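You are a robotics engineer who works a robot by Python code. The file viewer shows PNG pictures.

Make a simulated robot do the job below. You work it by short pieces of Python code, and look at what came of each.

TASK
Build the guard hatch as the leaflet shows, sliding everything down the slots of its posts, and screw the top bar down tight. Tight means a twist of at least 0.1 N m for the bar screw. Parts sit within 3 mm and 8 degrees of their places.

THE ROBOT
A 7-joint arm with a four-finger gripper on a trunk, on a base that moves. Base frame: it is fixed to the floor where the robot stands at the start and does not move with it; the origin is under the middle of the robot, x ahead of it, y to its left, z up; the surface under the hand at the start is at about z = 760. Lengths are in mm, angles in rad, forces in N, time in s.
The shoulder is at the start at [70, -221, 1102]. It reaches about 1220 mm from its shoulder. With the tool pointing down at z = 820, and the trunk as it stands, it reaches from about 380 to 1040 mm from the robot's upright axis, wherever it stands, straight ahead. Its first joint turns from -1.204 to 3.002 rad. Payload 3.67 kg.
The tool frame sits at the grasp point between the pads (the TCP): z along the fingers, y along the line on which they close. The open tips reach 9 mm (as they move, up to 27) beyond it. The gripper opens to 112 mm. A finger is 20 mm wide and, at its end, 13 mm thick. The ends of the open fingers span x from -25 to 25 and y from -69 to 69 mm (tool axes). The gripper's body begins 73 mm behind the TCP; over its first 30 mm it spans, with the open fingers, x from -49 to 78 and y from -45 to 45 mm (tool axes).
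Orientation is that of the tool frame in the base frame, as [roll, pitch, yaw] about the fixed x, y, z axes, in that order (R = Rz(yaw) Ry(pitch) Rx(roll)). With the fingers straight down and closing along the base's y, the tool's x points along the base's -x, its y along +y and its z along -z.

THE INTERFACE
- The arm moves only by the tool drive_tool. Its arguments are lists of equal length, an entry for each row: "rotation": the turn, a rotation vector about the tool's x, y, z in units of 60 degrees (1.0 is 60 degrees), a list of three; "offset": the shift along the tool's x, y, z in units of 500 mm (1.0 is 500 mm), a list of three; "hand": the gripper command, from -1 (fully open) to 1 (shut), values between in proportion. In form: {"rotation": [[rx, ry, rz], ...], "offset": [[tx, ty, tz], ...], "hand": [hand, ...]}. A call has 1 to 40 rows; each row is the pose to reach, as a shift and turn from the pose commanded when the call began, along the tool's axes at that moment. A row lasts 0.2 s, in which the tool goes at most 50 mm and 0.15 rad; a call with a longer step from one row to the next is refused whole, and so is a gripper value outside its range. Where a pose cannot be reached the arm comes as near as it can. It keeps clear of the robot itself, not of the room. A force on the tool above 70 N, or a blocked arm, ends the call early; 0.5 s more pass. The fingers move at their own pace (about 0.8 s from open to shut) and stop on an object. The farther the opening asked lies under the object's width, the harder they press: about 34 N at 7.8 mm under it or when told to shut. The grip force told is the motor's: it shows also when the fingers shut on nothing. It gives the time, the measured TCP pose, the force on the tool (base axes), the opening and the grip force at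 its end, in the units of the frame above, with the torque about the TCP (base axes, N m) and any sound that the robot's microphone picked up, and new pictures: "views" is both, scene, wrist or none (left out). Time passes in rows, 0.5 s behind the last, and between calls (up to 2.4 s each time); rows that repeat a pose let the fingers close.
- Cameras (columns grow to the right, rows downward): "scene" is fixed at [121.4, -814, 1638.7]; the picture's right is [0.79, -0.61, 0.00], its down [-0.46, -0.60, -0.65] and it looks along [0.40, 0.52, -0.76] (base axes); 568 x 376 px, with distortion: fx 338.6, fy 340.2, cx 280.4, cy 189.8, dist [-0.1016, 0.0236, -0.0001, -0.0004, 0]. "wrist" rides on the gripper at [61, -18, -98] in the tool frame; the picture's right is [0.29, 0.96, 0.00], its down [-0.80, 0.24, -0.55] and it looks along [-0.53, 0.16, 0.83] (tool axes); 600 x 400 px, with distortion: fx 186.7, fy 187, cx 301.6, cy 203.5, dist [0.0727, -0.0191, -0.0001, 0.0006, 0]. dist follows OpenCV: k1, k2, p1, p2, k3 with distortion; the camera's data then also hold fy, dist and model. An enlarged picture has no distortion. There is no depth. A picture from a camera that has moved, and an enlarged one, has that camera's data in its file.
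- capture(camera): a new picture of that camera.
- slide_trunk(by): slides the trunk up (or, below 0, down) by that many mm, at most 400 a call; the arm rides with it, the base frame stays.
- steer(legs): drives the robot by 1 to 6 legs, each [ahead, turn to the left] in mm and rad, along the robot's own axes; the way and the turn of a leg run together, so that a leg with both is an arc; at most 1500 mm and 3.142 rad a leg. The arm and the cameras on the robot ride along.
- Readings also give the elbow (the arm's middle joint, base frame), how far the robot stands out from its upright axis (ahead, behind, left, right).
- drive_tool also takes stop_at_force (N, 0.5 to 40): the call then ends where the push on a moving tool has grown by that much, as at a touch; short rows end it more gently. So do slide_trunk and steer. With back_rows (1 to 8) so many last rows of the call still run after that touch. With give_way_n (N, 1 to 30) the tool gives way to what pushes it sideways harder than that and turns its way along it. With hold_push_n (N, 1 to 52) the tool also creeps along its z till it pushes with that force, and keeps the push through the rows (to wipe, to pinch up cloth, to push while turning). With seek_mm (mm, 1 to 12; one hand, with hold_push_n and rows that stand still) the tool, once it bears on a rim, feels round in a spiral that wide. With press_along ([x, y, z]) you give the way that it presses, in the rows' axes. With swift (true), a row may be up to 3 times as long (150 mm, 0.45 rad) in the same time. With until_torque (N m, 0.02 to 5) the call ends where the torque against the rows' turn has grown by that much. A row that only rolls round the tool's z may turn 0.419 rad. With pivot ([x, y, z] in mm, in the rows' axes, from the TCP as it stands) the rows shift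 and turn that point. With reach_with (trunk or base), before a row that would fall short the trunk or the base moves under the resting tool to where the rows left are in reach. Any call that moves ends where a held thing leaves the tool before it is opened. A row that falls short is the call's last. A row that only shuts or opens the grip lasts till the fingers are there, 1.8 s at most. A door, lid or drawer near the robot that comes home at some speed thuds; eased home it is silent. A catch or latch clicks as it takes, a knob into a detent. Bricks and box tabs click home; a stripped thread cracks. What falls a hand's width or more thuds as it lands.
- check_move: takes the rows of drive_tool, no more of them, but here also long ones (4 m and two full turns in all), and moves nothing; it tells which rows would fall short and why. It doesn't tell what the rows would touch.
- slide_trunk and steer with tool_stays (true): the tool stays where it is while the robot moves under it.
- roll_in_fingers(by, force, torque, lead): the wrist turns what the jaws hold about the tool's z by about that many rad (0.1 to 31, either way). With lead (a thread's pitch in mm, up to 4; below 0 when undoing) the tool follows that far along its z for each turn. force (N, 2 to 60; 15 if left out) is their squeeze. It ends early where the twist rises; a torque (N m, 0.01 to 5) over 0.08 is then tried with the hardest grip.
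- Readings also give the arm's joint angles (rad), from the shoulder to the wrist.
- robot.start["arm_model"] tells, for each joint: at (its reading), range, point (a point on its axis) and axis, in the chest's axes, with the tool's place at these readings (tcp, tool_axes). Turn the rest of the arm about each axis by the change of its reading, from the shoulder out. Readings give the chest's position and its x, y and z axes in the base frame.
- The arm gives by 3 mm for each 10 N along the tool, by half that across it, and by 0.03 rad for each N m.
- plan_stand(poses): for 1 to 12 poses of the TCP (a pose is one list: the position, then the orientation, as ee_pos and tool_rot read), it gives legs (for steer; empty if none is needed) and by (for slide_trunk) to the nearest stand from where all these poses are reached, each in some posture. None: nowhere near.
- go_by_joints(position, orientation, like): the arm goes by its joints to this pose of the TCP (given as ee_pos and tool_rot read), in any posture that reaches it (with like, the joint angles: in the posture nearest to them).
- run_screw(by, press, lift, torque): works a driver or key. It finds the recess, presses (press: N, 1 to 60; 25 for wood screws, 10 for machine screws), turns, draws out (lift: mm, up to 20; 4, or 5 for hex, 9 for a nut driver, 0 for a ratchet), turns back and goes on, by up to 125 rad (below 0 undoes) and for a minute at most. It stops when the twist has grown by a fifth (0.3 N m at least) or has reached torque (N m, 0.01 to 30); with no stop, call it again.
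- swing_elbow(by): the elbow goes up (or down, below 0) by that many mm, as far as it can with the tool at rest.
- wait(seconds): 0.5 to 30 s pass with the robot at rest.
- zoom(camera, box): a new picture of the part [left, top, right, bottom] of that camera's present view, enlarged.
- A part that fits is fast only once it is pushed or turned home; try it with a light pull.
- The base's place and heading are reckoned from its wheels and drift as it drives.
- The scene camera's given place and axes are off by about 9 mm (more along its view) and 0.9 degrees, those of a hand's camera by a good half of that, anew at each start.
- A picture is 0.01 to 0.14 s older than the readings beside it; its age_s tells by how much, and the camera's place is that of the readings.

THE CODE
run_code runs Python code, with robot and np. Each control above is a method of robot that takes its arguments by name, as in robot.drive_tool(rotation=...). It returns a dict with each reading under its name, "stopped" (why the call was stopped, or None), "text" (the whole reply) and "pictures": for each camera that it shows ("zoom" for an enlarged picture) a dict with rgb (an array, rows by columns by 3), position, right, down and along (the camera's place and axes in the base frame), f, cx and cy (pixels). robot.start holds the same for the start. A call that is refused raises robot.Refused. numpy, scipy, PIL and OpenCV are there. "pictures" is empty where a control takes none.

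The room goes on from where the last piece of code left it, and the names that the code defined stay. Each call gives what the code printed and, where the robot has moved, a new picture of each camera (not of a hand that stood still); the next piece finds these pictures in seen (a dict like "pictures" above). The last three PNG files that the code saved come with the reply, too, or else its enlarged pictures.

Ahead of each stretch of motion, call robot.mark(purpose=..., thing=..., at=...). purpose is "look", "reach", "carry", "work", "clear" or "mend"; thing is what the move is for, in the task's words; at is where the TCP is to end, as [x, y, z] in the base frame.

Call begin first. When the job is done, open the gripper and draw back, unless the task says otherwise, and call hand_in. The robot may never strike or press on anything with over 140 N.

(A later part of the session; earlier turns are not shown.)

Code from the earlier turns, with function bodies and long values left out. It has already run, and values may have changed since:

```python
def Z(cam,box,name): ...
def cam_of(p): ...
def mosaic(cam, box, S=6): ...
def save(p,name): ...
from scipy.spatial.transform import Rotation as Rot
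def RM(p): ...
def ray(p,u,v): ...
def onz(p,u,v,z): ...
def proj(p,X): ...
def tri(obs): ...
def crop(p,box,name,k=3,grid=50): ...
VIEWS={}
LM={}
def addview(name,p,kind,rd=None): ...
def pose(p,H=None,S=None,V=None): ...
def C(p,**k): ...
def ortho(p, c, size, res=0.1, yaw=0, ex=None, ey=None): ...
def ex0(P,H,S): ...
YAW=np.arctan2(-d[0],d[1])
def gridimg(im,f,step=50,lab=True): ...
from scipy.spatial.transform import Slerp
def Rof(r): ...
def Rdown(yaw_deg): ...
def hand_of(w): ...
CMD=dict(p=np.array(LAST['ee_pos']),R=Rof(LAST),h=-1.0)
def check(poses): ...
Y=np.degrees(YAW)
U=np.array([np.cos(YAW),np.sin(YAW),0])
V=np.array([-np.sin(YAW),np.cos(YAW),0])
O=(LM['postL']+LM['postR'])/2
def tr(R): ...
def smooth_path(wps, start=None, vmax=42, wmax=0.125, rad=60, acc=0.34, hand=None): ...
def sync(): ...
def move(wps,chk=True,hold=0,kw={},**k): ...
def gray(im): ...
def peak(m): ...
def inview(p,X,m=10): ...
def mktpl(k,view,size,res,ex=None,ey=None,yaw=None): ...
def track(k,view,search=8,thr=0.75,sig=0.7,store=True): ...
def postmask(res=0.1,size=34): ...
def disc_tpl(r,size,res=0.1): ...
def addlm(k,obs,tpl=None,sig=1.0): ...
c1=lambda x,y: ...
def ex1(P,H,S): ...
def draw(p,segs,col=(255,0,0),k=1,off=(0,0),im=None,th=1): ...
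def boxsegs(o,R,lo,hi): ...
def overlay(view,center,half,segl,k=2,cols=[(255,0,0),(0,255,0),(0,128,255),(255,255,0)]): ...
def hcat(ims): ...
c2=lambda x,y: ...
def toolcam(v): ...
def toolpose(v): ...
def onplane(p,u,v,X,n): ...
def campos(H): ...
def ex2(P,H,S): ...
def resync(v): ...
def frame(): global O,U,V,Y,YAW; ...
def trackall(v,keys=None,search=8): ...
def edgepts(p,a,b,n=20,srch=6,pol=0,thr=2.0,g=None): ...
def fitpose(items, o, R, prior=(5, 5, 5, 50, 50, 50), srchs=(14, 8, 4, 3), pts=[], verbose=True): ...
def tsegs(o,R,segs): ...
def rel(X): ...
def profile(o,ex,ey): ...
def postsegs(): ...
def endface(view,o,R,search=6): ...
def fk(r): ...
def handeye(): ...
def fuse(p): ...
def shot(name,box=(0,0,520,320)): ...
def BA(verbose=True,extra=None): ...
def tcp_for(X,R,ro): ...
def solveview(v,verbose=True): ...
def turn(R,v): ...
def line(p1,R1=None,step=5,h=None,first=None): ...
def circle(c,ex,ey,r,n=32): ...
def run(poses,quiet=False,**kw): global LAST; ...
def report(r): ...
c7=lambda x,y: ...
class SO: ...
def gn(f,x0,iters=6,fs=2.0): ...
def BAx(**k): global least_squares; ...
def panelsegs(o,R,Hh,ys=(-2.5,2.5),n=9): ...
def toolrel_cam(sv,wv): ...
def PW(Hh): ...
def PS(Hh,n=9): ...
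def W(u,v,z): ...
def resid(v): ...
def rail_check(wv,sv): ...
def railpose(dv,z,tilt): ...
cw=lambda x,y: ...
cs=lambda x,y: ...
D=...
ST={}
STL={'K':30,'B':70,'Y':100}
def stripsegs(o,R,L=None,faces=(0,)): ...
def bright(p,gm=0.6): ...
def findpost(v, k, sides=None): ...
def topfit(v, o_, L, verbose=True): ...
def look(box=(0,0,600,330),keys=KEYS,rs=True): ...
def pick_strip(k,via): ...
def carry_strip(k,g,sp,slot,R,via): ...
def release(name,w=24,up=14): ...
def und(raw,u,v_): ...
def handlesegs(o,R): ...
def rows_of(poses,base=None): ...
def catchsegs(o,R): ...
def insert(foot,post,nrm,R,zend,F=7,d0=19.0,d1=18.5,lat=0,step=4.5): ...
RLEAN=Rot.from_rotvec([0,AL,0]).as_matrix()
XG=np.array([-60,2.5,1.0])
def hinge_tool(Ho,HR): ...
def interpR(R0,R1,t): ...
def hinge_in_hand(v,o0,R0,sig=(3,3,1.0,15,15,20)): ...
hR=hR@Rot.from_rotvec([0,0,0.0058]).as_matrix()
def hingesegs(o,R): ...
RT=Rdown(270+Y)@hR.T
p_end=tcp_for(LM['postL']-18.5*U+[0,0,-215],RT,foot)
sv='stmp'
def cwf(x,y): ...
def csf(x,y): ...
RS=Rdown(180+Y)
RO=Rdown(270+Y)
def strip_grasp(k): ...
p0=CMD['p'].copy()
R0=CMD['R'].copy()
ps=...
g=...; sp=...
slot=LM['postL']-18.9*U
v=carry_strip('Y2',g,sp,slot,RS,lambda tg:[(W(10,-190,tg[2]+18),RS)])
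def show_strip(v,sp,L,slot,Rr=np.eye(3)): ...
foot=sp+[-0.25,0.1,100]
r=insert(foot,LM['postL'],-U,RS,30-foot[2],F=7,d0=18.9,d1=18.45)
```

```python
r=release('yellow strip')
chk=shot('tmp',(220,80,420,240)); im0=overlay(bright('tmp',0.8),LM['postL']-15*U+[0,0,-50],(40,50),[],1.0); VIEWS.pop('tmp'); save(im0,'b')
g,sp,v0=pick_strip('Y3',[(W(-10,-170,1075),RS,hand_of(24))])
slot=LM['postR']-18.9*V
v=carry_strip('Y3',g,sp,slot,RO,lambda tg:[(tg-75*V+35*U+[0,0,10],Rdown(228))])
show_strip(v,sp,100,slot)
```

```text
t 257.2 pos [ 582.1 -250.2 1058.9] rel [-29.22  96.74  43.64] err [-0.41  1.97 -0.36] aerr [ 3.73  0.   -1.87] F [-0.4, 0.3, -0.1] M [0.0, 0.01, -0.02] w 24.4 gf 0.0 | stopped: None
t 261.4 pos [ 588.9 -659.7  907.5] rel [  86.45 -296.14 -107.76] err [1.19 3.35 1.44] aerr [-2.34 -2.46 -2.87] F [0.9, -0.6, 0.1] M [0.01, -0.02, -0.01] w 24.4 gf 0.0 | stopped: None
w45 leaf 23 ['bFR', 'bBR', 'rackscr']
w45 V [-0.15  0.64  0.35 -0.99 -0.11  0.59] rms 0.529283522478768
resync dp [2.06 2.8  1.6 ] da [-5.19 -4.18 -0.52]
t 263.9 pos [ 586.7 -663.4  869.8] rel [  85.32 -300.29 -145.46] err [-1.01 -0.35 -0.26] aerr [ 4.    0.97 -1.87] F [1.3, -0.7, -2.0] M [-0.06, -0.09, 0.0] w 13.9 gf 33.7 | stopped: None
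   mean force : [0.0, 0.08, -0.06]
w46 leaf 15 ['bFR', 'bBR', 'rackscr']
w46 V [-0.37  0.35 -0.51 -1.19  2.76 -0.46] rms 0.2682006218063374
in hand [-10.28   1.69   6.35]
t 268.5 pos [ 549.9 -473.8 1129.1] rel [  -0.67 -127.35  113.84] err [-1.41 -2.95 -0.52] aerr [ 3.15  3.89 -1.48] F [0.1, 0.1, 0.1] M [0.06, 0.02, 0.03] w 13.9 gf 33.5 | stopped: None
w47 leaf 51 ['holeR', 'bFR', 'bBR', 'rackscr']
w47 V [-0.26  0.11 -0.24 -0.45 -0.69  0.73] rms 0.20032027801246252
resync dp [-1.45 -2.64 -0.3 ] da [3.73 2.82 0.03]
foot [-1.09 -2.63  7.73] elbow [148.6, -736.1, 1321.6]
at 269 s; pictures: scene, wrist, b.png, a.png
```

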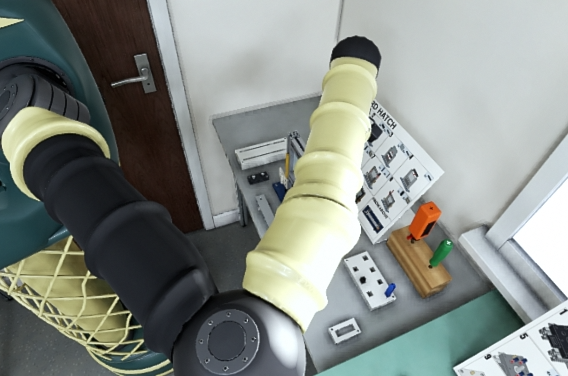

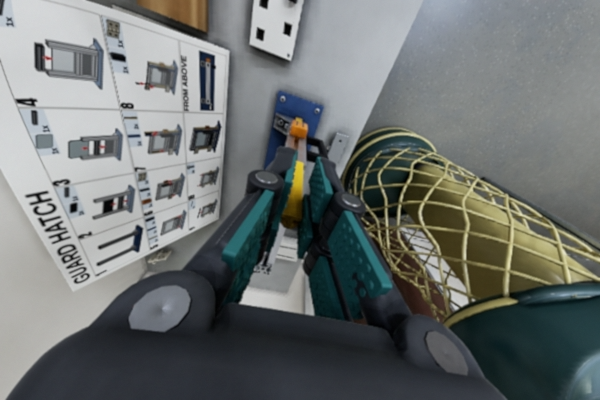

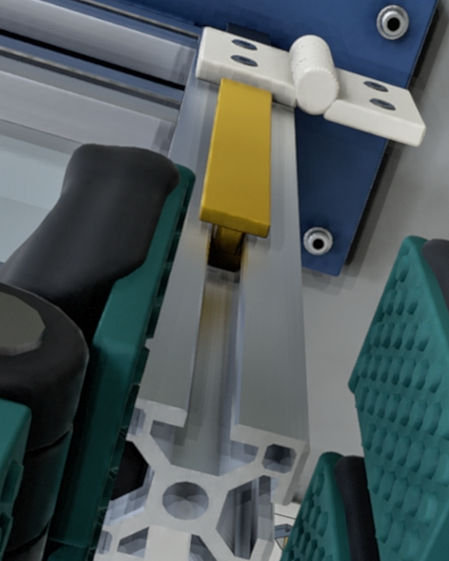

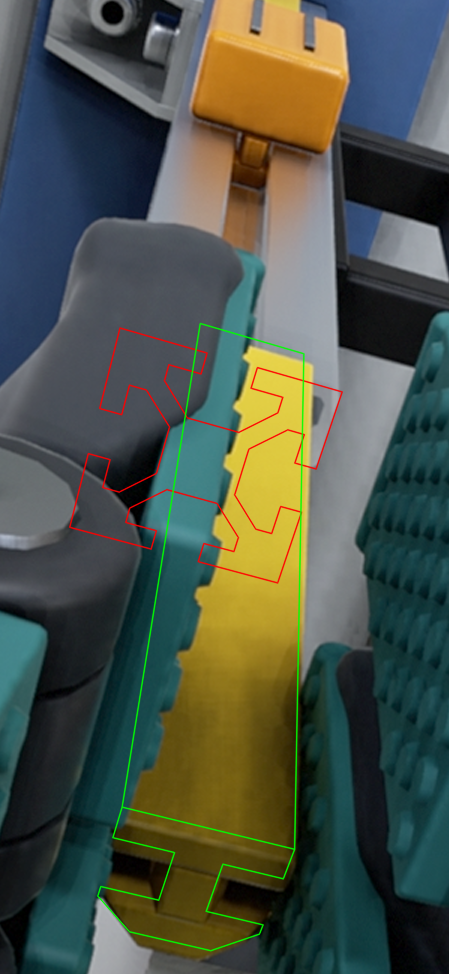

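```python
def strip_fit(v,sp,L,show=True):
    q=bright(toolcam(v),0.7); q.pop('sm',None)
    segs=[((0,1.5,L),(0,6,L),5,0),((0,6.9,L*0.55),(0,6.9,L-2),10,0),((-11.5,-2.2,0),(-11.5,2.2,0),5,0)]
    o,R=fitpose([(q,segs)],sp.copy(),np.eye(3),prior=(2,0.15,0.05,30,30,5),srchs=(12,6,4))
    tp,tR=toolpose(v); wo=tp+tR@o
    if show: save(hcat([overlay(bright(v,0.75),wo+tR@R@[0,0,L],(12,12),[postsegs(),stripsegs(wo,tR@R,L)],3),overlay(bright(v,0.6),wo+tR@R@[-4,0,0],(12,12),[stripsegs(wo,tR@R,L)],1.8)]),'a')
    print('top',o,'foot',o+R@[0,0,L]); return o,R
o_,R_=strip_fit(v,sp,100)
```

```text
fit [ -1.57   0.06  -0.   -13.6    5.75  -0.15] res [(5, -0.0), (10, 0.0), (5, -0.0)]
top [-11.85  -0.04   6.35] foot [-11.27   1.32 106.34]
at 269 s; pictures: a.png
```

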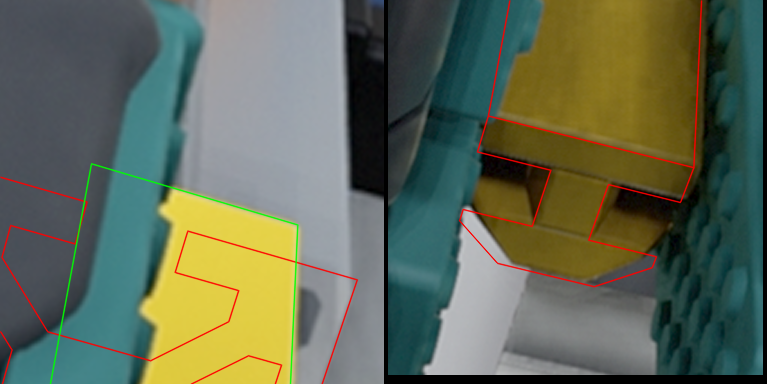

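```python
foot=o_+R_@[0,0,100]+[0.2,0,0]
r=insert(foot,LM['postR'],-V,RO@R_.T,30.5-foot[2],F=7,d0=18.9,d1=18.45)
save(np.zeros((8,8,3),np.uint8),'a')
```

```text
t 273.5 pos [ 552.3 -469.7 1046.1] rel [   0.55 -122.76   30.84] err [1.27 2.06 0.39] aerr [ 0.24 -0.06 -1.37] F [0.5, 3.1, 0.1] M [0.1, -0.01, 0.02] w 13.9 gf 34.4 | stopped: None
foot [  0.68 -16.12 -75.45]
at 274 s; pictures: scene, wrist, a.png
```

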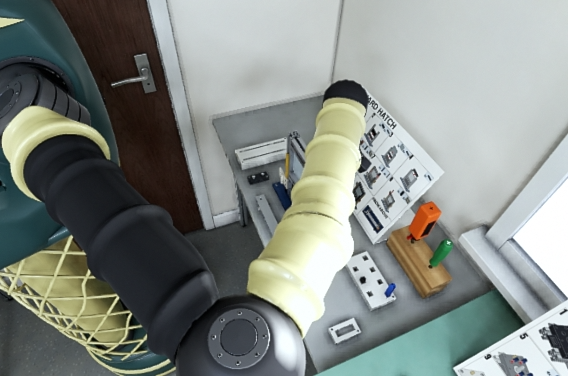

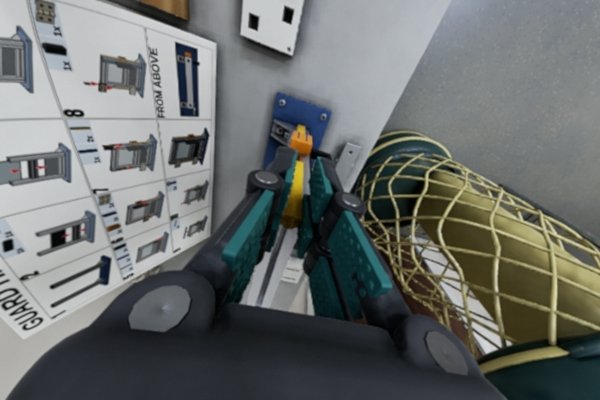

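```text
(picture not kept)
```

```python
r=release('yellow strip')
chk=shot('tmp',(220,80,420,240)); im0=overlay(bright('tmp',0.8),LM['postR']-15*V+[0,0,-20],(30,40),[],1.0); VIEWS.pop('tmp'); save(im0,'b')
g,sp,v0=pick_strip('B2',[(W(30,-220,1055),Rdown(215),hand_of(24))])
slot=LM['postR']-18.9*U
v=carry_strip('B2',g,sp,slot,RS,lambda tg:[(tg-75*V+15*U+[0,0,18],RS)])
o_,R_=strip_fit(v,sp,70)
```

```text
t 275.1 pos [ 552.3 -471.4 1059.5] rel [   1.   -124.4    44.24] err [ 1.27  0.36 -0.21] aerr [ 1.63 -2.52 -1.38] F [0.3, 0.3, 0.7] M [-0.01, 0.04, -0.01] w 24.1 gf 0.1 | stopped: None
t 279.0 pos [ 577.1 -703.3  875.9] rel [  86.7  -341.31 -139.36] err [ 0.06 -1.87 -0.16] aerr [ 2.4  -4.81  0.14] F [0.1, 0.2, 0.9] M [-0.02, 0.0, -0.02] w 24.1 gf 0.1 | stopped: None
w48 leaf 17 ['bFR', 'bBR', 'rackscr']
w48 V [ 0.19  0.18 -0.26  0.25  0.87 -0.08] rms 0.2404153069169774
resync dp [ 1.14 -2.95 -0.53] da [ 1.98 -4.06  0.84]
t 281.8 pos [ 576.3 -699.2  840.3] rel [  84.83 -337.57 -174.96] err [-0.74  2.23  0.24] aerr [-3.53  8.24  0.15] F [-2.1, -1.8, 0.9] M [-0.16, 0.11, -0.03] w 14.1 gf 33.9 | stopped: None
   mean force : [-0.05, -0.08, 0.46]
w49 leaf 10 ['bBR', 'rackscr']
w49 V [-0.01  0.71  0.71  1.62 -1.9   1.96] rms 0.42944933400716734
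in hand [-10.67  -1.41   8.03]
t 285.0 pos [ 530.2 -431.5 1100.5] rel [-30.93 -91.83  85.24] err [-0.51  3.28 -0.8 ] aerr [0.06 6.21 2.13] F [0.4, -0.1, 0.5] M [0.01, -0.03, 0.03] w 14.1 gf 33.6 | stopped: None
w50 leaf 8 ['holeL', 'holeR', 'sbA', 'sbB', 'bFL', 'bFR', 'bBR', 'prack', 'rackscr']
w50 V [ 0.95 -1.33 -0.75  0.65 -0.   -0.89] rms 0.24405186681587437
resync dp [ 0.59  1.   -1.3 ] da [0.51 6.7  1.51]
foot [-0.22  1.03  6.63] elbow [161.4, -733.6, 1320.0]
fit [-0.47  0.08 -0.   15.45  0.54 -0.17] res [(5, -0.0), (8, 0.0), (5, 0.1)]
top [-11.13  -0.02   8.03] foot [-11.1   -1.1   78.02]
at 285 s; pictures: scene, wrist, b.png, a.png
```

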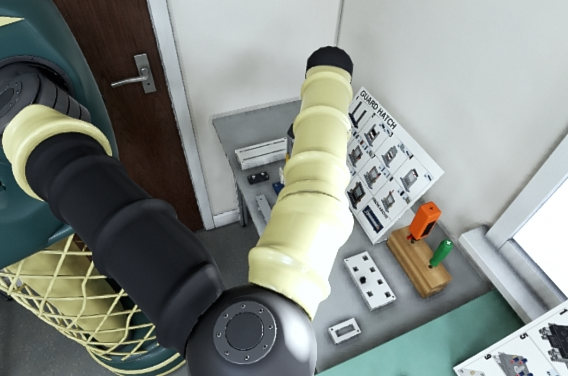

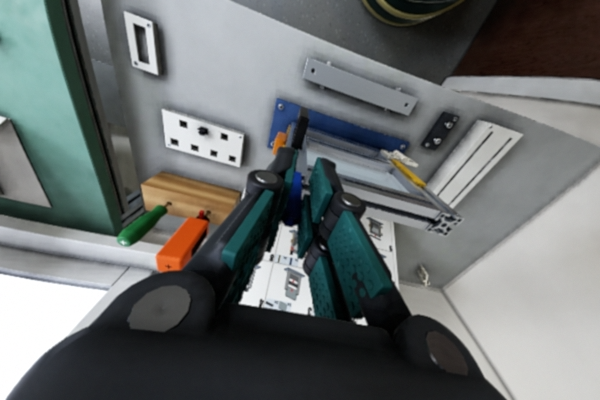

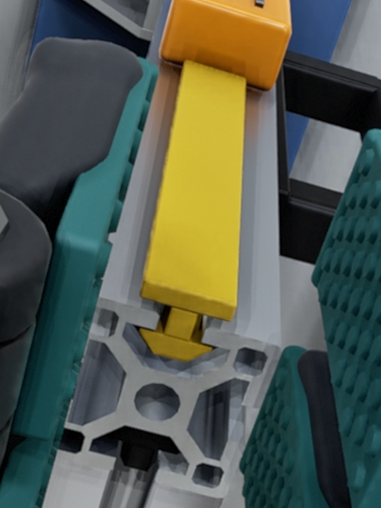

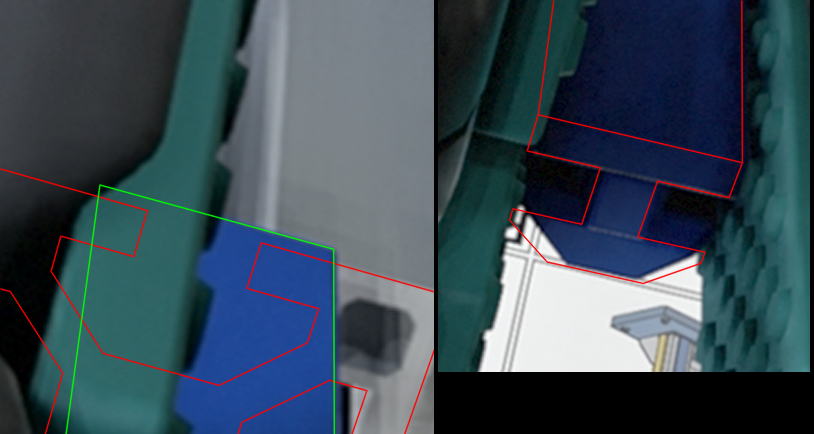

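```python
foot=o_+R_@[0,0,70]+[0.1,0,0]
r=insert(foot,LM['postR'],-U,RS@R_.T,30.5-foot[2],F=7,d0=18.95,d1=18.45)
# the far hinge
addlm
ims=[]
hc=W(345,455,O[2]-217.1)
for vv in('w36','w37','w41'):
    im,ff=ortho(C(vv),hc,(70,80),0.14,YAW); ims.append(gridimg(im,0))
save(hcat(ims),'a'); print(rel(ff(0,0)),im.shape,rel(LM['pin1']))
```

```text
t 287.0 pos [ 530.5 -431.2 1091.6] rel [-30.72 -91.46  76.34] err [ 0.51  3.59 -0.07] aerr [-3.07 -7.93  3.3 ] F [-0.1, 0.3, 1.7] M [0.01, -0.06, -0.01] w 14.1 gf 33.4 | stopped: stopped in row 7: the force on the tool changed by as much as was asked; the commanded pose now lies on the row's line, as far along as the tool got
foot [-19.68   3.6   -1.69]
[ 384.9   489.86 -217.1 ] (571, 499, 3) [  11.    485.17 -217.  ]
at 287 s; pictures: scene, wrist, a.png
```

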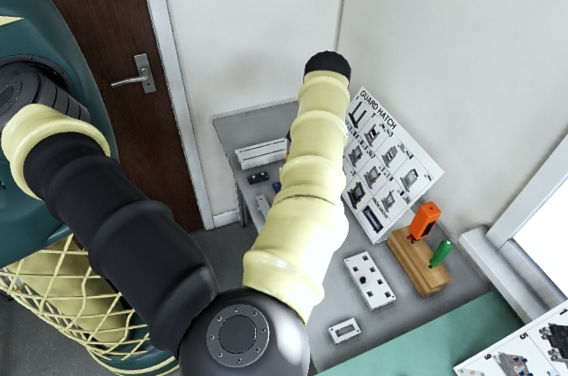

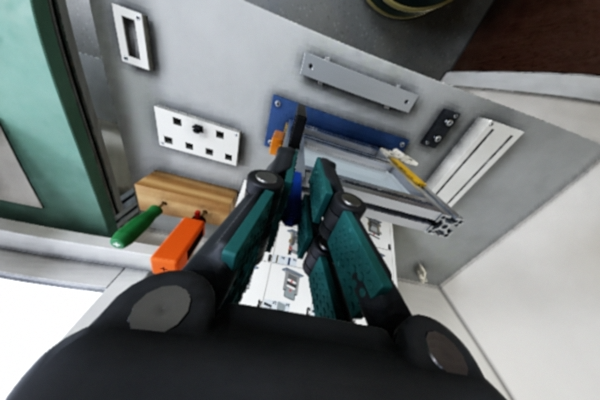

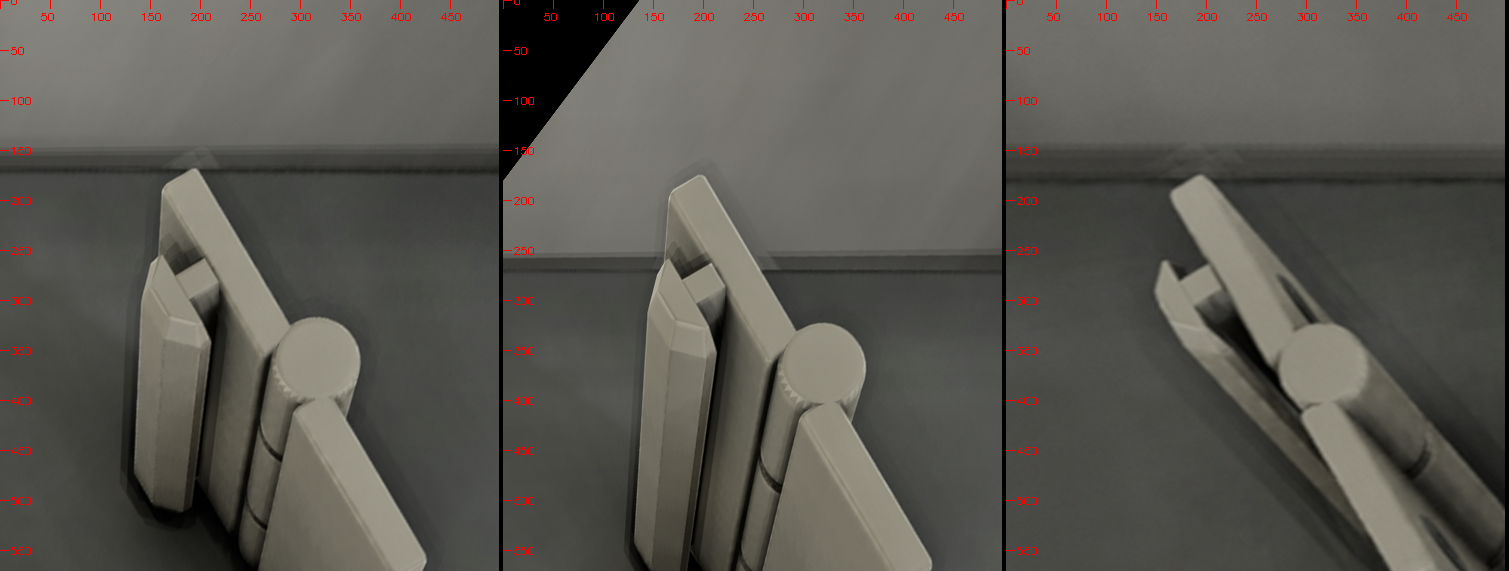

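```python
v2=look(rs=False); o2,R2=strip_fit(v2,o_.copy(),70); tp,tR=toolpose(v2); foot2=o2+R2@[0,0,70]
print('foot',rel(tp+tR@foot2)-rel(LM['postR']),'cmd',rel(CMD['p']+CMD['R']@foot)-rel(LM['postR']),Rot.from_matrix(tR@CMD['R'].T).as_rotvec()*1e3)
```

```text
w51 leaf 6 ['holeL', 'holeR', 'sbA', 'sbB', 'bFL', 'bFR', 'bBR', 'prack', 'rackscr']
w51 V [ 0.26  0.36 -0.61 -0.28  0.02  0.5 ] rms 0.15636434564838764
fit [-0.32  0.05 -0.   15.24  5.1  -0.17] res [(5, -0.0), (10, -0.0), (5, 0.0)]
top [-11.46   0.03   8.02] foot [-11.1   -1.04  78.02]
foot [-17.82   2.7   -1.06] cmd [-19.22   0.    -1.62] [-3.42 -7.67  2.85]
at 287 s; pictures: a.png
```

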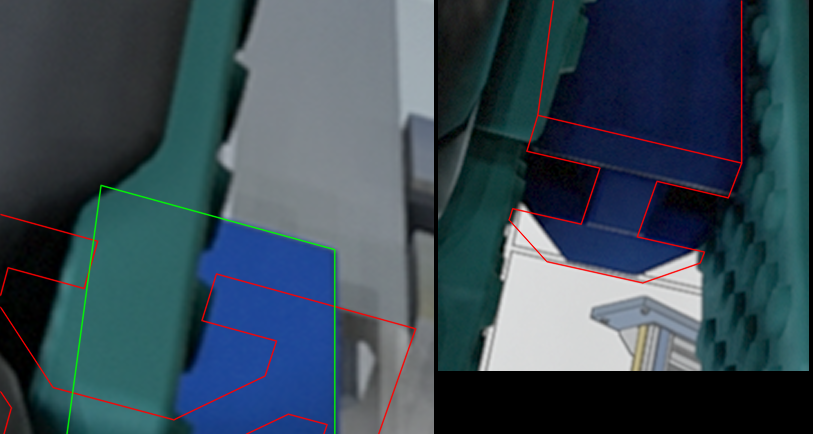

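```python
robot.mark(purpose='mend',thing='blue strip',at=(CMD['p']+[0,0,3]).tolist())
R1=CMD['R'].copy(); p1=CMD['p']+[0,0,3]; p2=p1-2.7*V-1.1*U
r=run([(p1,R1,1.0),(p2,R1,1.0),(p2,R1,1.0)])
v2=look(rs=False); tp,tR=toolpose(v2)
print('foot',rel(tp+tR@foot2)-rel(LM['postR']),'cmd',rel(CMD['p']+CMD['R']@foot)-rel(LM['postR']),Rot.from_matrix(tR@CMD['R'].T).as_rotvec()*1e3,Rot.from_matrix(tR@R2@RS.T).as_rotvec()*1e3)
save(np.zeros((8,8,3),np.uint8),'a')
```

```text
t 287.8 pos [ 528.3 -434.1 1093.9] rel [-32.07 -94.84  78.64] err [ 0.09  3.   -0.77] aerr [-3.07 -7.93  3.3 ] F [0.4, 1.1, -1.3] M [0.01, 0.0, 0.03] w 14.1 gf 33.7 | stopped: None
w52 leaf 7 ['holeL', 'holeR', 'sbA', 'sbB', 'bFL', 'bFR', 'bBR', 'prack', 'rackscr']
w52 V [ 0.06  0.09 -0.43 -0.47  0.02 -0.61] rms 0.16053282382761927
foot [-19.36  -0.38   1.18] cmd [-20.32  -2.7    1.38] [-3.36 -8.45  2.3 ] [-1.94 -4.11  2.33]
at 288 s; pictures: scene, wrist, a.png
```

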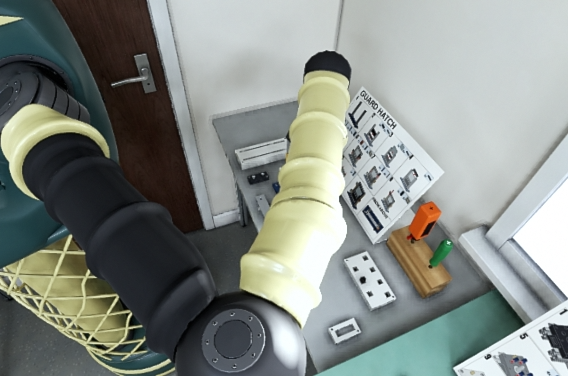

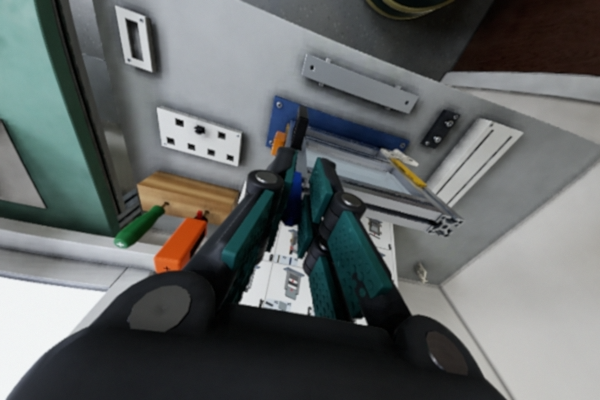

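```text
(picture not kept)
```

```python
robot.mark(purpose='carry',thing='blue strip',at=(CMD['p']+[0,0,-48]).tolist())
p1=CMD['p']+0.3*U+0.2*V; p2=p1+[0,0,-5]; p3=p2+0.55*U+[0,0,-4]; p4=p3+[0,0,-39.5]
r=run([(p1,R1,1.0)]+line(p2,R1,1.7,first=p1)+line(p3,R1,2,first=p2)+line(p4,R1,4.5,first=p3)+[(p4,R1,1.0)],stop_at_force=7)
print(rel(np.array(r['ee_pos'])+Rof(r)@foot2)-rel(LM['postR']))
im,ff=ortho(C('w36'),hc,(70,80),0.14,YAW)
pin2=ff(317,359); dl=ff(194,170)-ff(427,558); yh=np.degrees(np.arctan2(dl[1],dl[0])); print(rel(pin2),yh,yh-Y)
RH2=Rdown(yh); H2=pin2-RH2@[-17.6,6.2,0]
save(hcat([overlay(vv,pin2+[0,0,-10],(42,36),[hingesegs(H2,RH2)],k_) for vv,k_ in(('w36',1.3),('w41',2.2))]),'a')
g,RG=hinge_tool(H2,RH2); print(rel(g),rel(g+RG@[88,-22,-110]),rel(g+RG@[0,0,-221]))
t1,RT=hinge_tool(LM['postL']-15.4*U+[0,0,48],Rdown(270+Y))
def leanR(yaw,al): return Rdown(yaw)@Rot.from_rotvec([0,np.radians(al),0]).as_matrix()
for nm,ys in(('via 254',[200,280,340,yh+360]),('via 74',[130,80,40,yh])):
    print(nm)
    check([(CMD['p']+[0,0,20],RS),(W(0,0,1090),leanR(ys[0],5)),(W(80,220,1080),leanR(ys[1],15)),(W(220,400,980),leanR(ys[2],25)),(g+[0,0,60],RG),(g,RG)])
```

```text
t 289.4 pos [ 528.1 -433.9 1092.3] rel [-32.32 -94.7   77.04] err [-0.09  2.98 -0.12] aerr [-3.6  -9.86  3.3 ] F [0.4, -0.9, -0.1] M [-0.04, -0.03, 0.0] w 14.1 gf 33.9 | stopped: stopped in row 6: the force on the tool changed by as much as was asked; the commanded pose now lies on the row's line, as far along as the tool got
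[-20.36   0.39  -0.87]
[ 334.64  445.48 -217.1 ] 15.531519058972725 30.985467701747865
[ 296.39  426.82 -218.1 ] [307.4  459.1  -79.66] [207.44 373.41 -22.97]
via 254
every row is in reach
via 74
every row is in reach
at 289 s; pictures: scene, wrist, a.png
```

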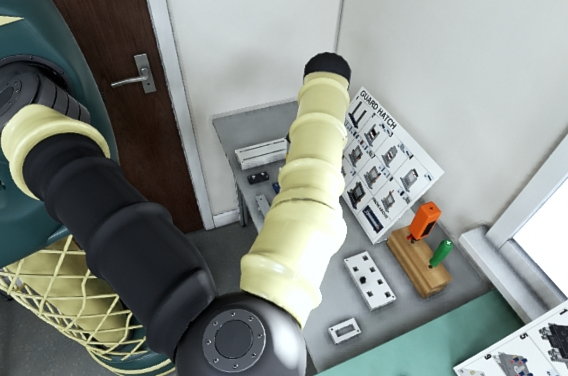

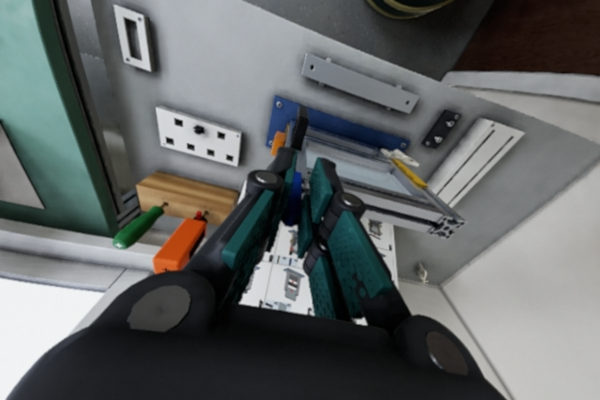

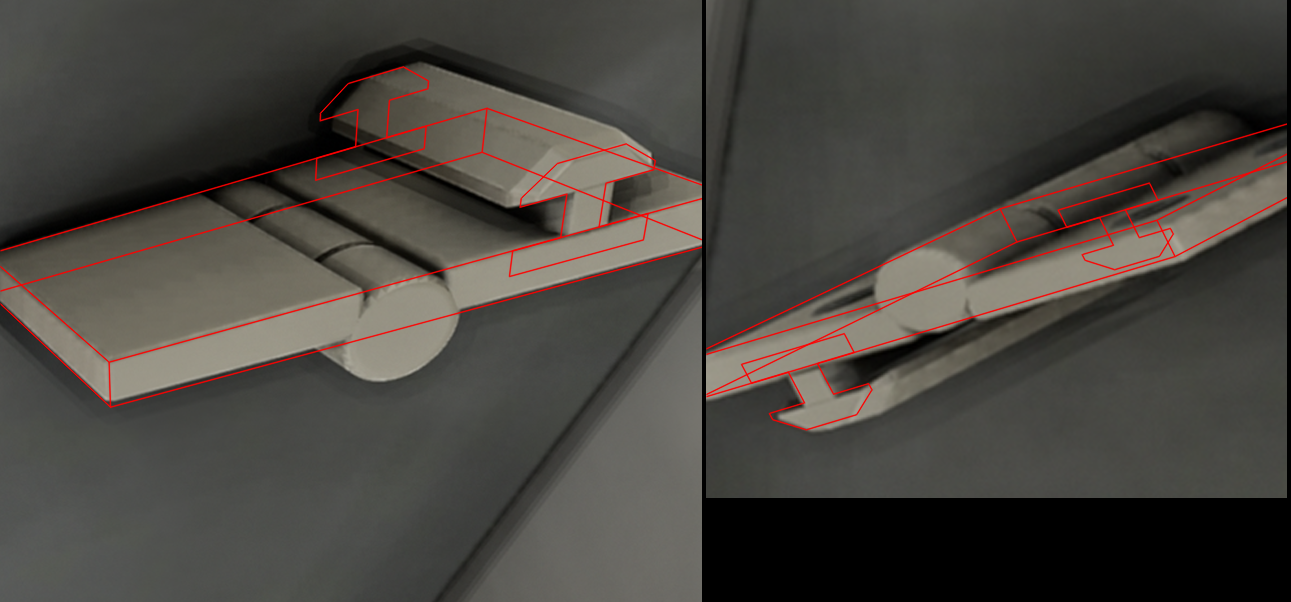

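```python
v2=look(rs=False); o2,R2=strip_fit(v2,o_.copy(),70,False); tp,tR=toolpose(v2); foot2=o2+R2@[0,0,70]
print('foot',rel(tp+tR@foot2)-rel(LM['postR']),Rot.from_matrix(tR@R2@RS.T).as_rotvec()*1e3)
ims=[]
for vv in('w51','w52',v2):
    im,f_=ortho(bright(vv,0.8),LM['postR']-14*U+5*V,(22,22),0.045,YAW); ims.append(gridimg(im,0))
save(hcat(ims),'a'); print(rel(f_(0,0))-rel(LM['postR']),im.shape)
```

```text
w53 leaf 7 ['holeL', 'holeR', 'sbA', 'sbB', 'bFL', 'bFR', 'bBR', 'prack', 'rackscr']
w53 V [-0.15  0.15 -0.36  1.01  0.78  0.26] rms 0.17274764919253507
fit [-0.05 -0.    0.   14.09  1.23  0.07] res [(5, 0.0), (7, 0.0), (5, 0.0)]
top [-11.18  -0.03   8.03] foot [-11.1   -1.01  78.02]
foot [-19.12  -0.25  -1.46] [-1.99 -9.5   2.34]
[-3.02 15.98  0.  ] (489, 489, 3)
at 289 s; pictures: a.png
```

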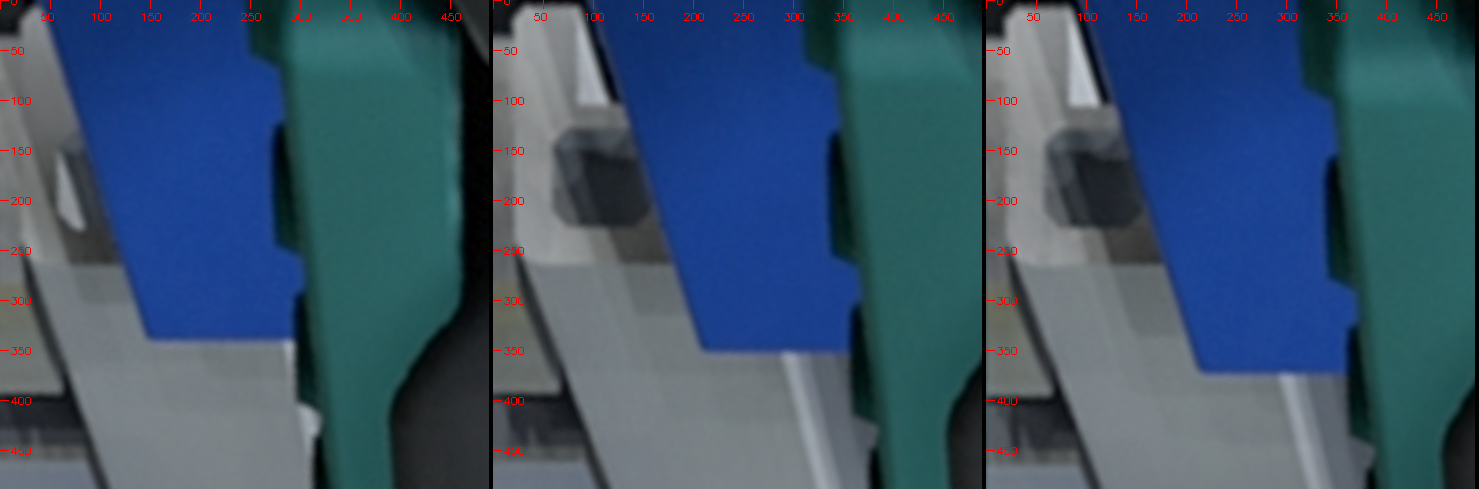

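```python
p0=CMD['p']+[0,0,1.2]; p1=p0+1.05*U; p2=p1+[0,0,-5.5]; p3=p2+0.3*U+[0,0,-4]; p4=p3+[0,0,-38]
r=run([(p0,R1,1.0),(p1,R1,1.0)]+line(p2,R1,1.4,first=p1)+line(p3,R1,2,first=p2)+line(p4,R1,4.5,first=p3)+[(p4,R1,1.0)],stop_at_force=7)
print(rel(np.array(r['ee_pos'])+Rof(r)@foot2)-rel(LM['postR']))
save(np.zeros((8,8,3),np.uint8),'a')
```

```text
t 293.5 pos [ 528.6 -434.  1044.9] rel [-31.81 -94.67  29.64] err [-0.89  3.24 -1.22] aerr [ 1.15 -3.91  2.31] F [2.9, -0.7, 1.6] M [-0.03, -0.1, -0.01] w 14.1 gf 34.3 | stopped: None
[-20.4    0.67 -48.35]
at 294 s; pictures: scene, wrist, a.png
```

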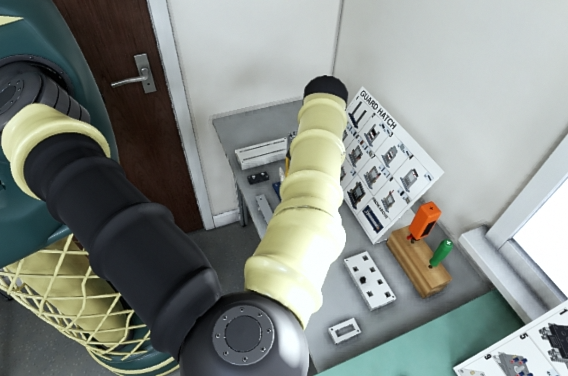

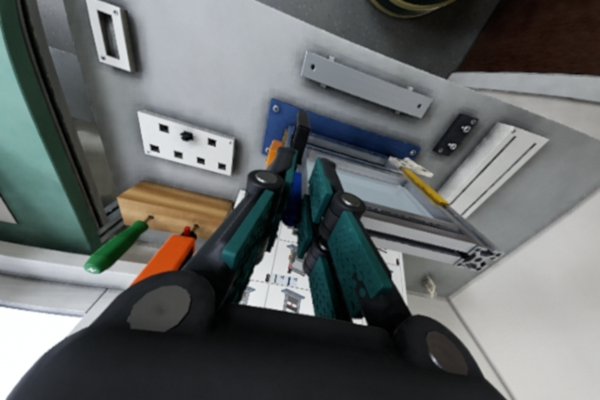

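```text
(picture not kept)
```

```python
r=release('blue strip',up=16)
chk=shot('tmp',(220,80,420,240)); im0=overlay(bright('tmp',0.8),LM['postR']-15*U+[0,0,-20],(30,40),[],0.9); VIEWS.pop('tmp')
CMD.update(p=(toolpose(chk)[0] if False else np.array(r['ee_pos'])),R=Rot.from_matrix([CMD['R'],Rof(r)]).mean().as_matrix())
robot.mark(purpose='reach',thing='upper hinge',at=g.tolist())
r=move([(W(-15,-20,1085),leanR(195,4),hand_of(22)),(W(80,220,1080),leanR(275,14),hand_of(22)),(W(235,405,965),leanR(345,25),hand_of(22)),(g+[0,0,50],RG,hand_of(22))],rad=70,wmax=0.135)
print(r['joint angles'],r['elbow'])
v=look(keys=[])
im,ff=ortho(C(v),H2+RH2@[-17,0,0],(76,34),0.07,ex=-RH2[:,0],ey=-RH2[:,1])
save(hcat([im0,gridimg(im,0)]),'a'); print(im.shape)
```

```text
t 295.1 pos [ 528.5 -433.8 1062.1] rel [-31.96 -94.5   46.84] err [-0.99  3.44 -0.02] aerr [-4.81  0.84  3.3 ] F [-0.7, 0.6, -0.3] M [-0.03, 0.04, 0.03] w 23.9 gf 0.0 | stopped: None
t 301.6 pos [986.7 -21.4 847. ] rel [ 299.79  425.08 -168.26] err [ 2.81 -2.58 -0.16] aerr [ 3.62 -4.51 -1.85] F [-0.1, -0.2, -0.1] M [0.02, -0.02, -0.01] w 22.7 gf 0.0 | stopped: None
[1.522, 0.314, 1.114, 1.19, -1.829, -0.735, -2.307] [571.9, -353.4, 1250.2]
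w54 leaf 0 []
w54 V [0. 0. 0. 0. 0. 0.] rms None
resync dp [ 1.56 -3.48 -0.4 ] da [ 2.62 -4.27 -2.27]
(485, 1085, 3)
at 302 s; pictures: scene, wrist, a.png
```

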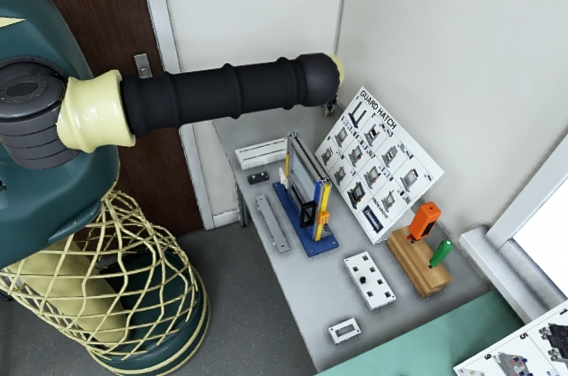

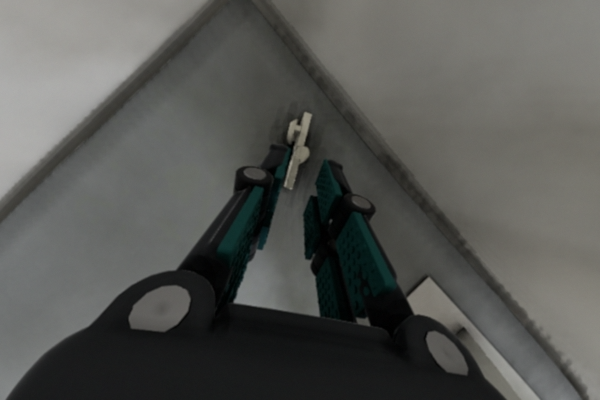

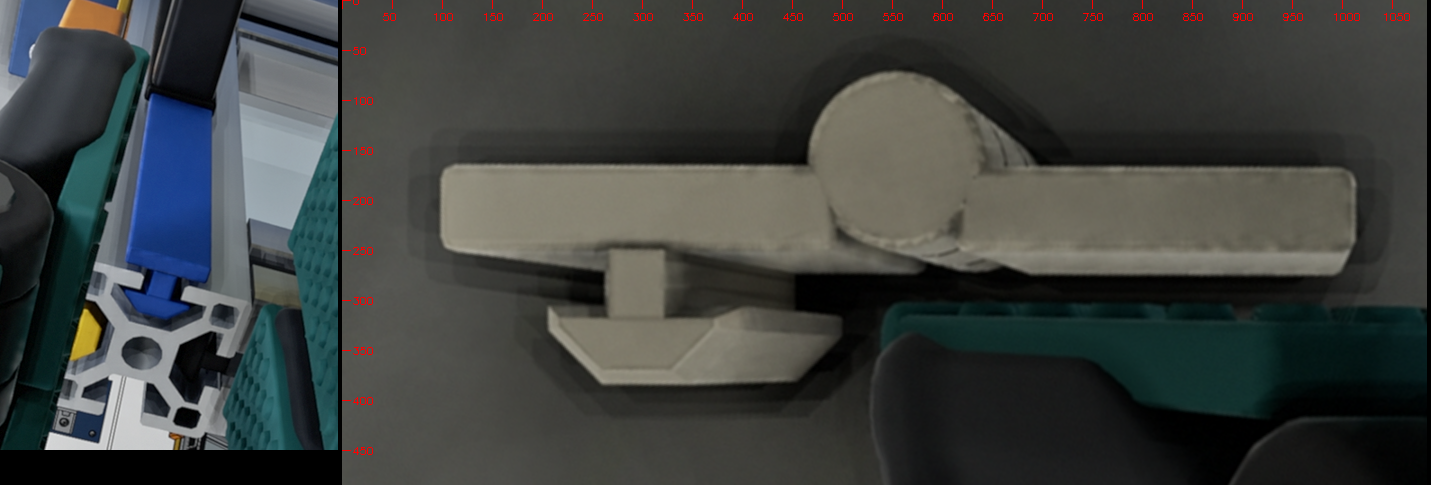

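```python
H2=H2+RH2@[0.2,-0.4,-1.2]; RH2=RH2@Rot.from_rotvec([0,0,0.002]).as_matrix()
g,RG=hinge_tool(H2,RH2); g=g+0.4*RH2[:,1]+[0,0,0.5]
ps=smooth_path([(g,RG,hand_of(19))],vmax=18)+[(g,RG,hand_of(19)),(g,RG,1.0),(g,RG,1.0)]
r=run(ps); assert 4<r['width']<7 and not r['stopped']
v=look((160,0,440,260),keys=[],rs=False)
tp,tR=toolpose(v); ho=tR.T@(H2-tp); hR=tR.T@RH2; print(ho,RLEAN.T@(-XG),Rot.from_matrix(hR@RLEAN).as_rotvec()*1e3)
q=toolcam(v)
im,ff=ortho(q,ho+hR@[-17,0,0],(76,34),0.06,ex=-hR[:,0],ey=-hR[:,1]); save(gridimg(im,0),'a'); print(im.shape)
```

```text
t 304.6 pos [984.7 -17.5 798. ] rel [ 296.82  428.31 -217.26] err [ 0.66  1.15 -0.86] aerr [-0.95  1.49 -1.35] F [-0.4, 1.1, 1.2] M [0.01, 0.04, 0.03] w 5.9 gf 32.7 | stopped: None
   mean force : [0.1, -0.08, 0.25]
w55 leaf 0 []
w55 V [0. 0. 0. 0. 0. 0.] rms None
[54.47 -3.13 27.05] [53.45 -2.5  27.29] [ 2.17  2.58 -0.69]
(567, 1267, 3)
at 305 s; pictures: scene, wrist, a.png
```

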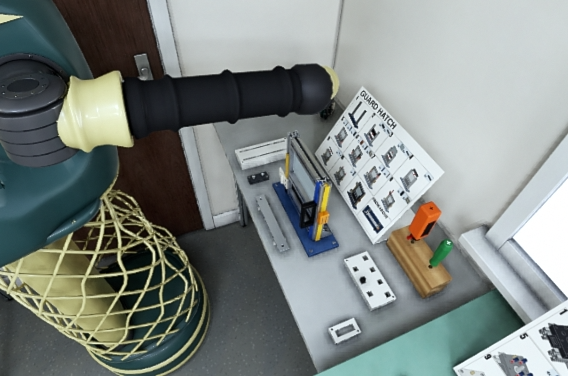

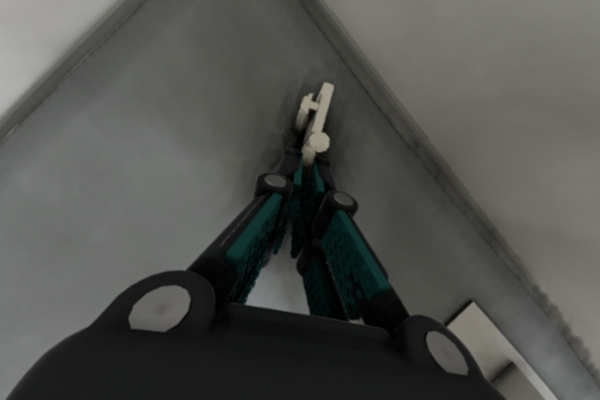

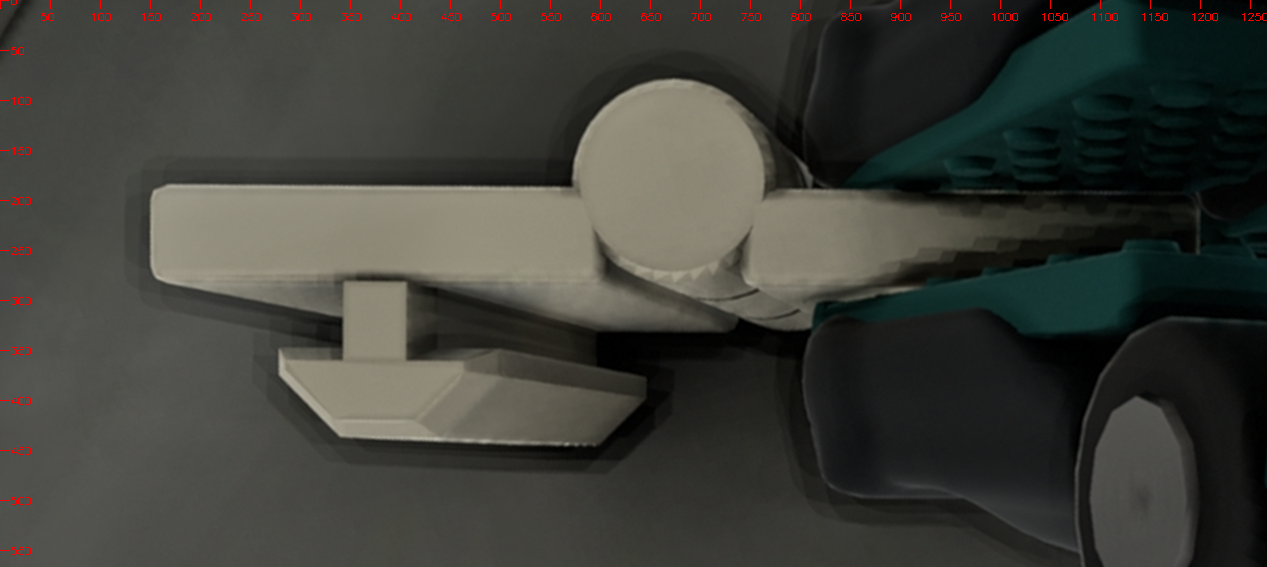

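```python
ho=ho+hR@[-1.3,0.15,0.5]; hR=hR@Rot.from_rotvec([0,0,0.0058]).as_matrix()
foot=ho+hR@[0,3,40]; RT=Rdown(270+Y)@hR.T
slot=LM['postL']-18.9*U; tg=tcp_for(slot+[0,0,8],RT,foot)
robot.mark(purpose='carry',thing='upper hinge',at=(tg+[0,0,-79]).tolist())
r=move([(g+[0,0,90]-10*U,RG),(W(130,375,1010),leanR(320,28)),(tg+85*V+[0,0,20],interpR(RG,RT,0.9)),(tg+[0,0,16],RT),(tg,RT)],rad=[40,80,60,14],vmax=38)
v=look(); tp,tR=toolpose(v); print('foot',rel(tp+tR@foot)-rel(slot),'elbow',r['elbow'],findpost(v,'postL'))
i1=overlay(v,slot+[0,0,20],(30,36),[postsegs(),hingesegs(tp+tR@ho,tR@hR)],1.4); save(i1,'a')
```

```text
t 309.4 pos [ 608.7 -194.2 1064.2] rel [-18.5  157.81  48.94] err [1.5  3.08 1.97] aerr [-2.11 -0.53 -1.93] F [0.0, 0.3, 0.1] M [0.01, -0.02, -0.01] w 5.9 gf 32.7 | stopped: None
w56 leaf 24 ['holeR', 'bBL', 'bBR']
w56 V [ 0.79  0.79 -0.02 -0.61 -0.68 -0.  ] rms 0.2219922267216427
resync dp [2.09 3.56 1.76] da [-2.91 -0.52 -2.1 ]
foot [0.99 3.89 9.92] elbow [477.8, -509.3, 1440.7] (array([ 0.16, -0.18,  0.  ]), 0.6027780175209045)
at 309 s; pictures: scene, wrist, a.png
```

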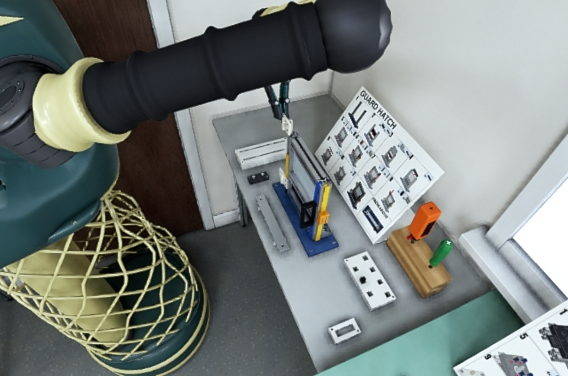

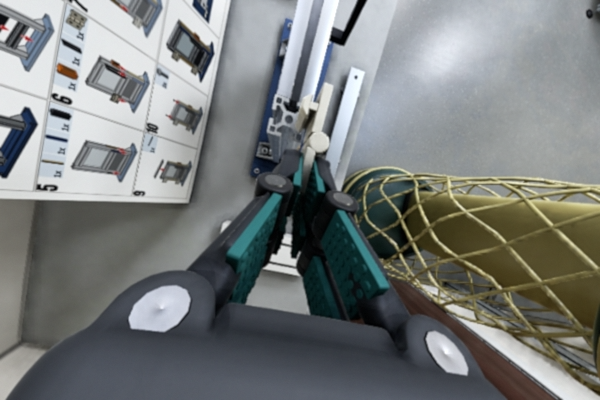

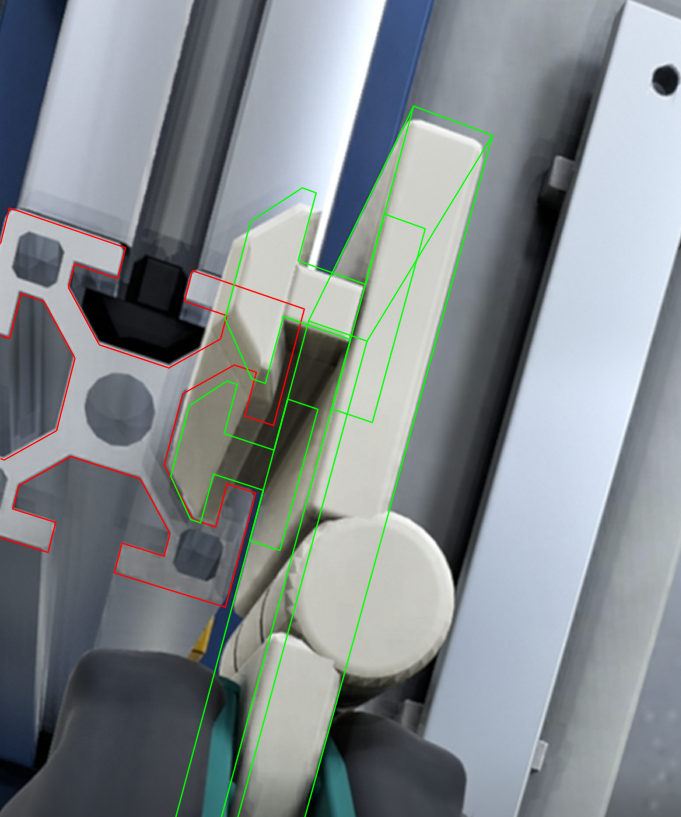

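```python
def approach(foot,post,nrm,R,d0=18.9,z=2.5):
    p1=tcp_for(post+d0*nrm+[0,0,z],R,foot); Rm=Slerp([0,1],Rot.from_matrix([CMD['R'],R]))(0.5).as_matrix()
    r=run([((CMD['p']+p1)/2,Rm,1.0),(p1,R,1.0)])
    v=look(rs=False); tp,tR=toolpose(v); e=tp+tR@foot-(post+d0*nrm); print('foot error',rel(O+e),'tilt',Rot.from_matrix(tR@R.T).as_rotvec()*1e3); return v,e
def enter(e,nrm,depth,F=7,step=4.5,din=0.45):
    R1=CMD['R'].copy(); p1=CMD['p']-e*[1,1,0]; p2=p1+[0,0,-e[2]-3.5]; p3=p2-din*nrm+[0,0,-3.5]; p4=p3+[0,0,7-depth]
    r=run([(p1,R1,1.0)]+line(p2,R1,1.8,first=p1)+line(p3,R1,2,first=p2)+line(p4,R1,step,first=p3)+[(p4,R1,1.0)],stop_at_force=F); return r
v,e=approach(foot+hR@[-0.2,0,0],LM['postL'],-U,RT)
assert np.hypot(*e[:2])<2
r=enter(e,-U,75,F=8)
print(rel(np.array(r['ee_pos'])+Rof(r)@foot)-rel(LM['postL']))
sv='stmp'; addview(sv,mosaic('scene',[255,115,335,205]),'s'); save(VIEWS[sv],'a')
```

```text
t 310.0 pos [ 606.3 -198.8 1056.3] rel [-19.59 152.73  41.04] err [-0.85 -1.33 -0.43] aerr [-2.11 -0.54 -0.93] F [0.6, -0.4, 0.5] M [0.01, -0.02, -0.02] w 5.9 gf 32.7 | stopped: None
w57 leaf 23 ['holeR', 'bBL', 'bBR']
w57 V [ 0.57  0.33  0.52 -0.91  0.4   0.43] rms 0.2806260255110243
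foot error [-0.22 -0.47  2.86] tilt [-1.64  0.24 -1.82]
t 315.4 pos [ 607.4 -198.9  983.7] rel [-18.5  152.93 -31.56] err [0. 0. 0.] aerr [-11.29  -0.03   0.1 ] F [0.2, 0.6, 0.5] M [-0.07, -0.02, 0.0] w 5.9 gf 32.7 | stopped: stopped in row 24: the force on the tool changed by as much as was asked; the commanded pose now lies on the row's line, as far along as the tool got
[-18.15  -1.93 -69.88]
at 315 s; pictures: scene, wrist, a.png
```

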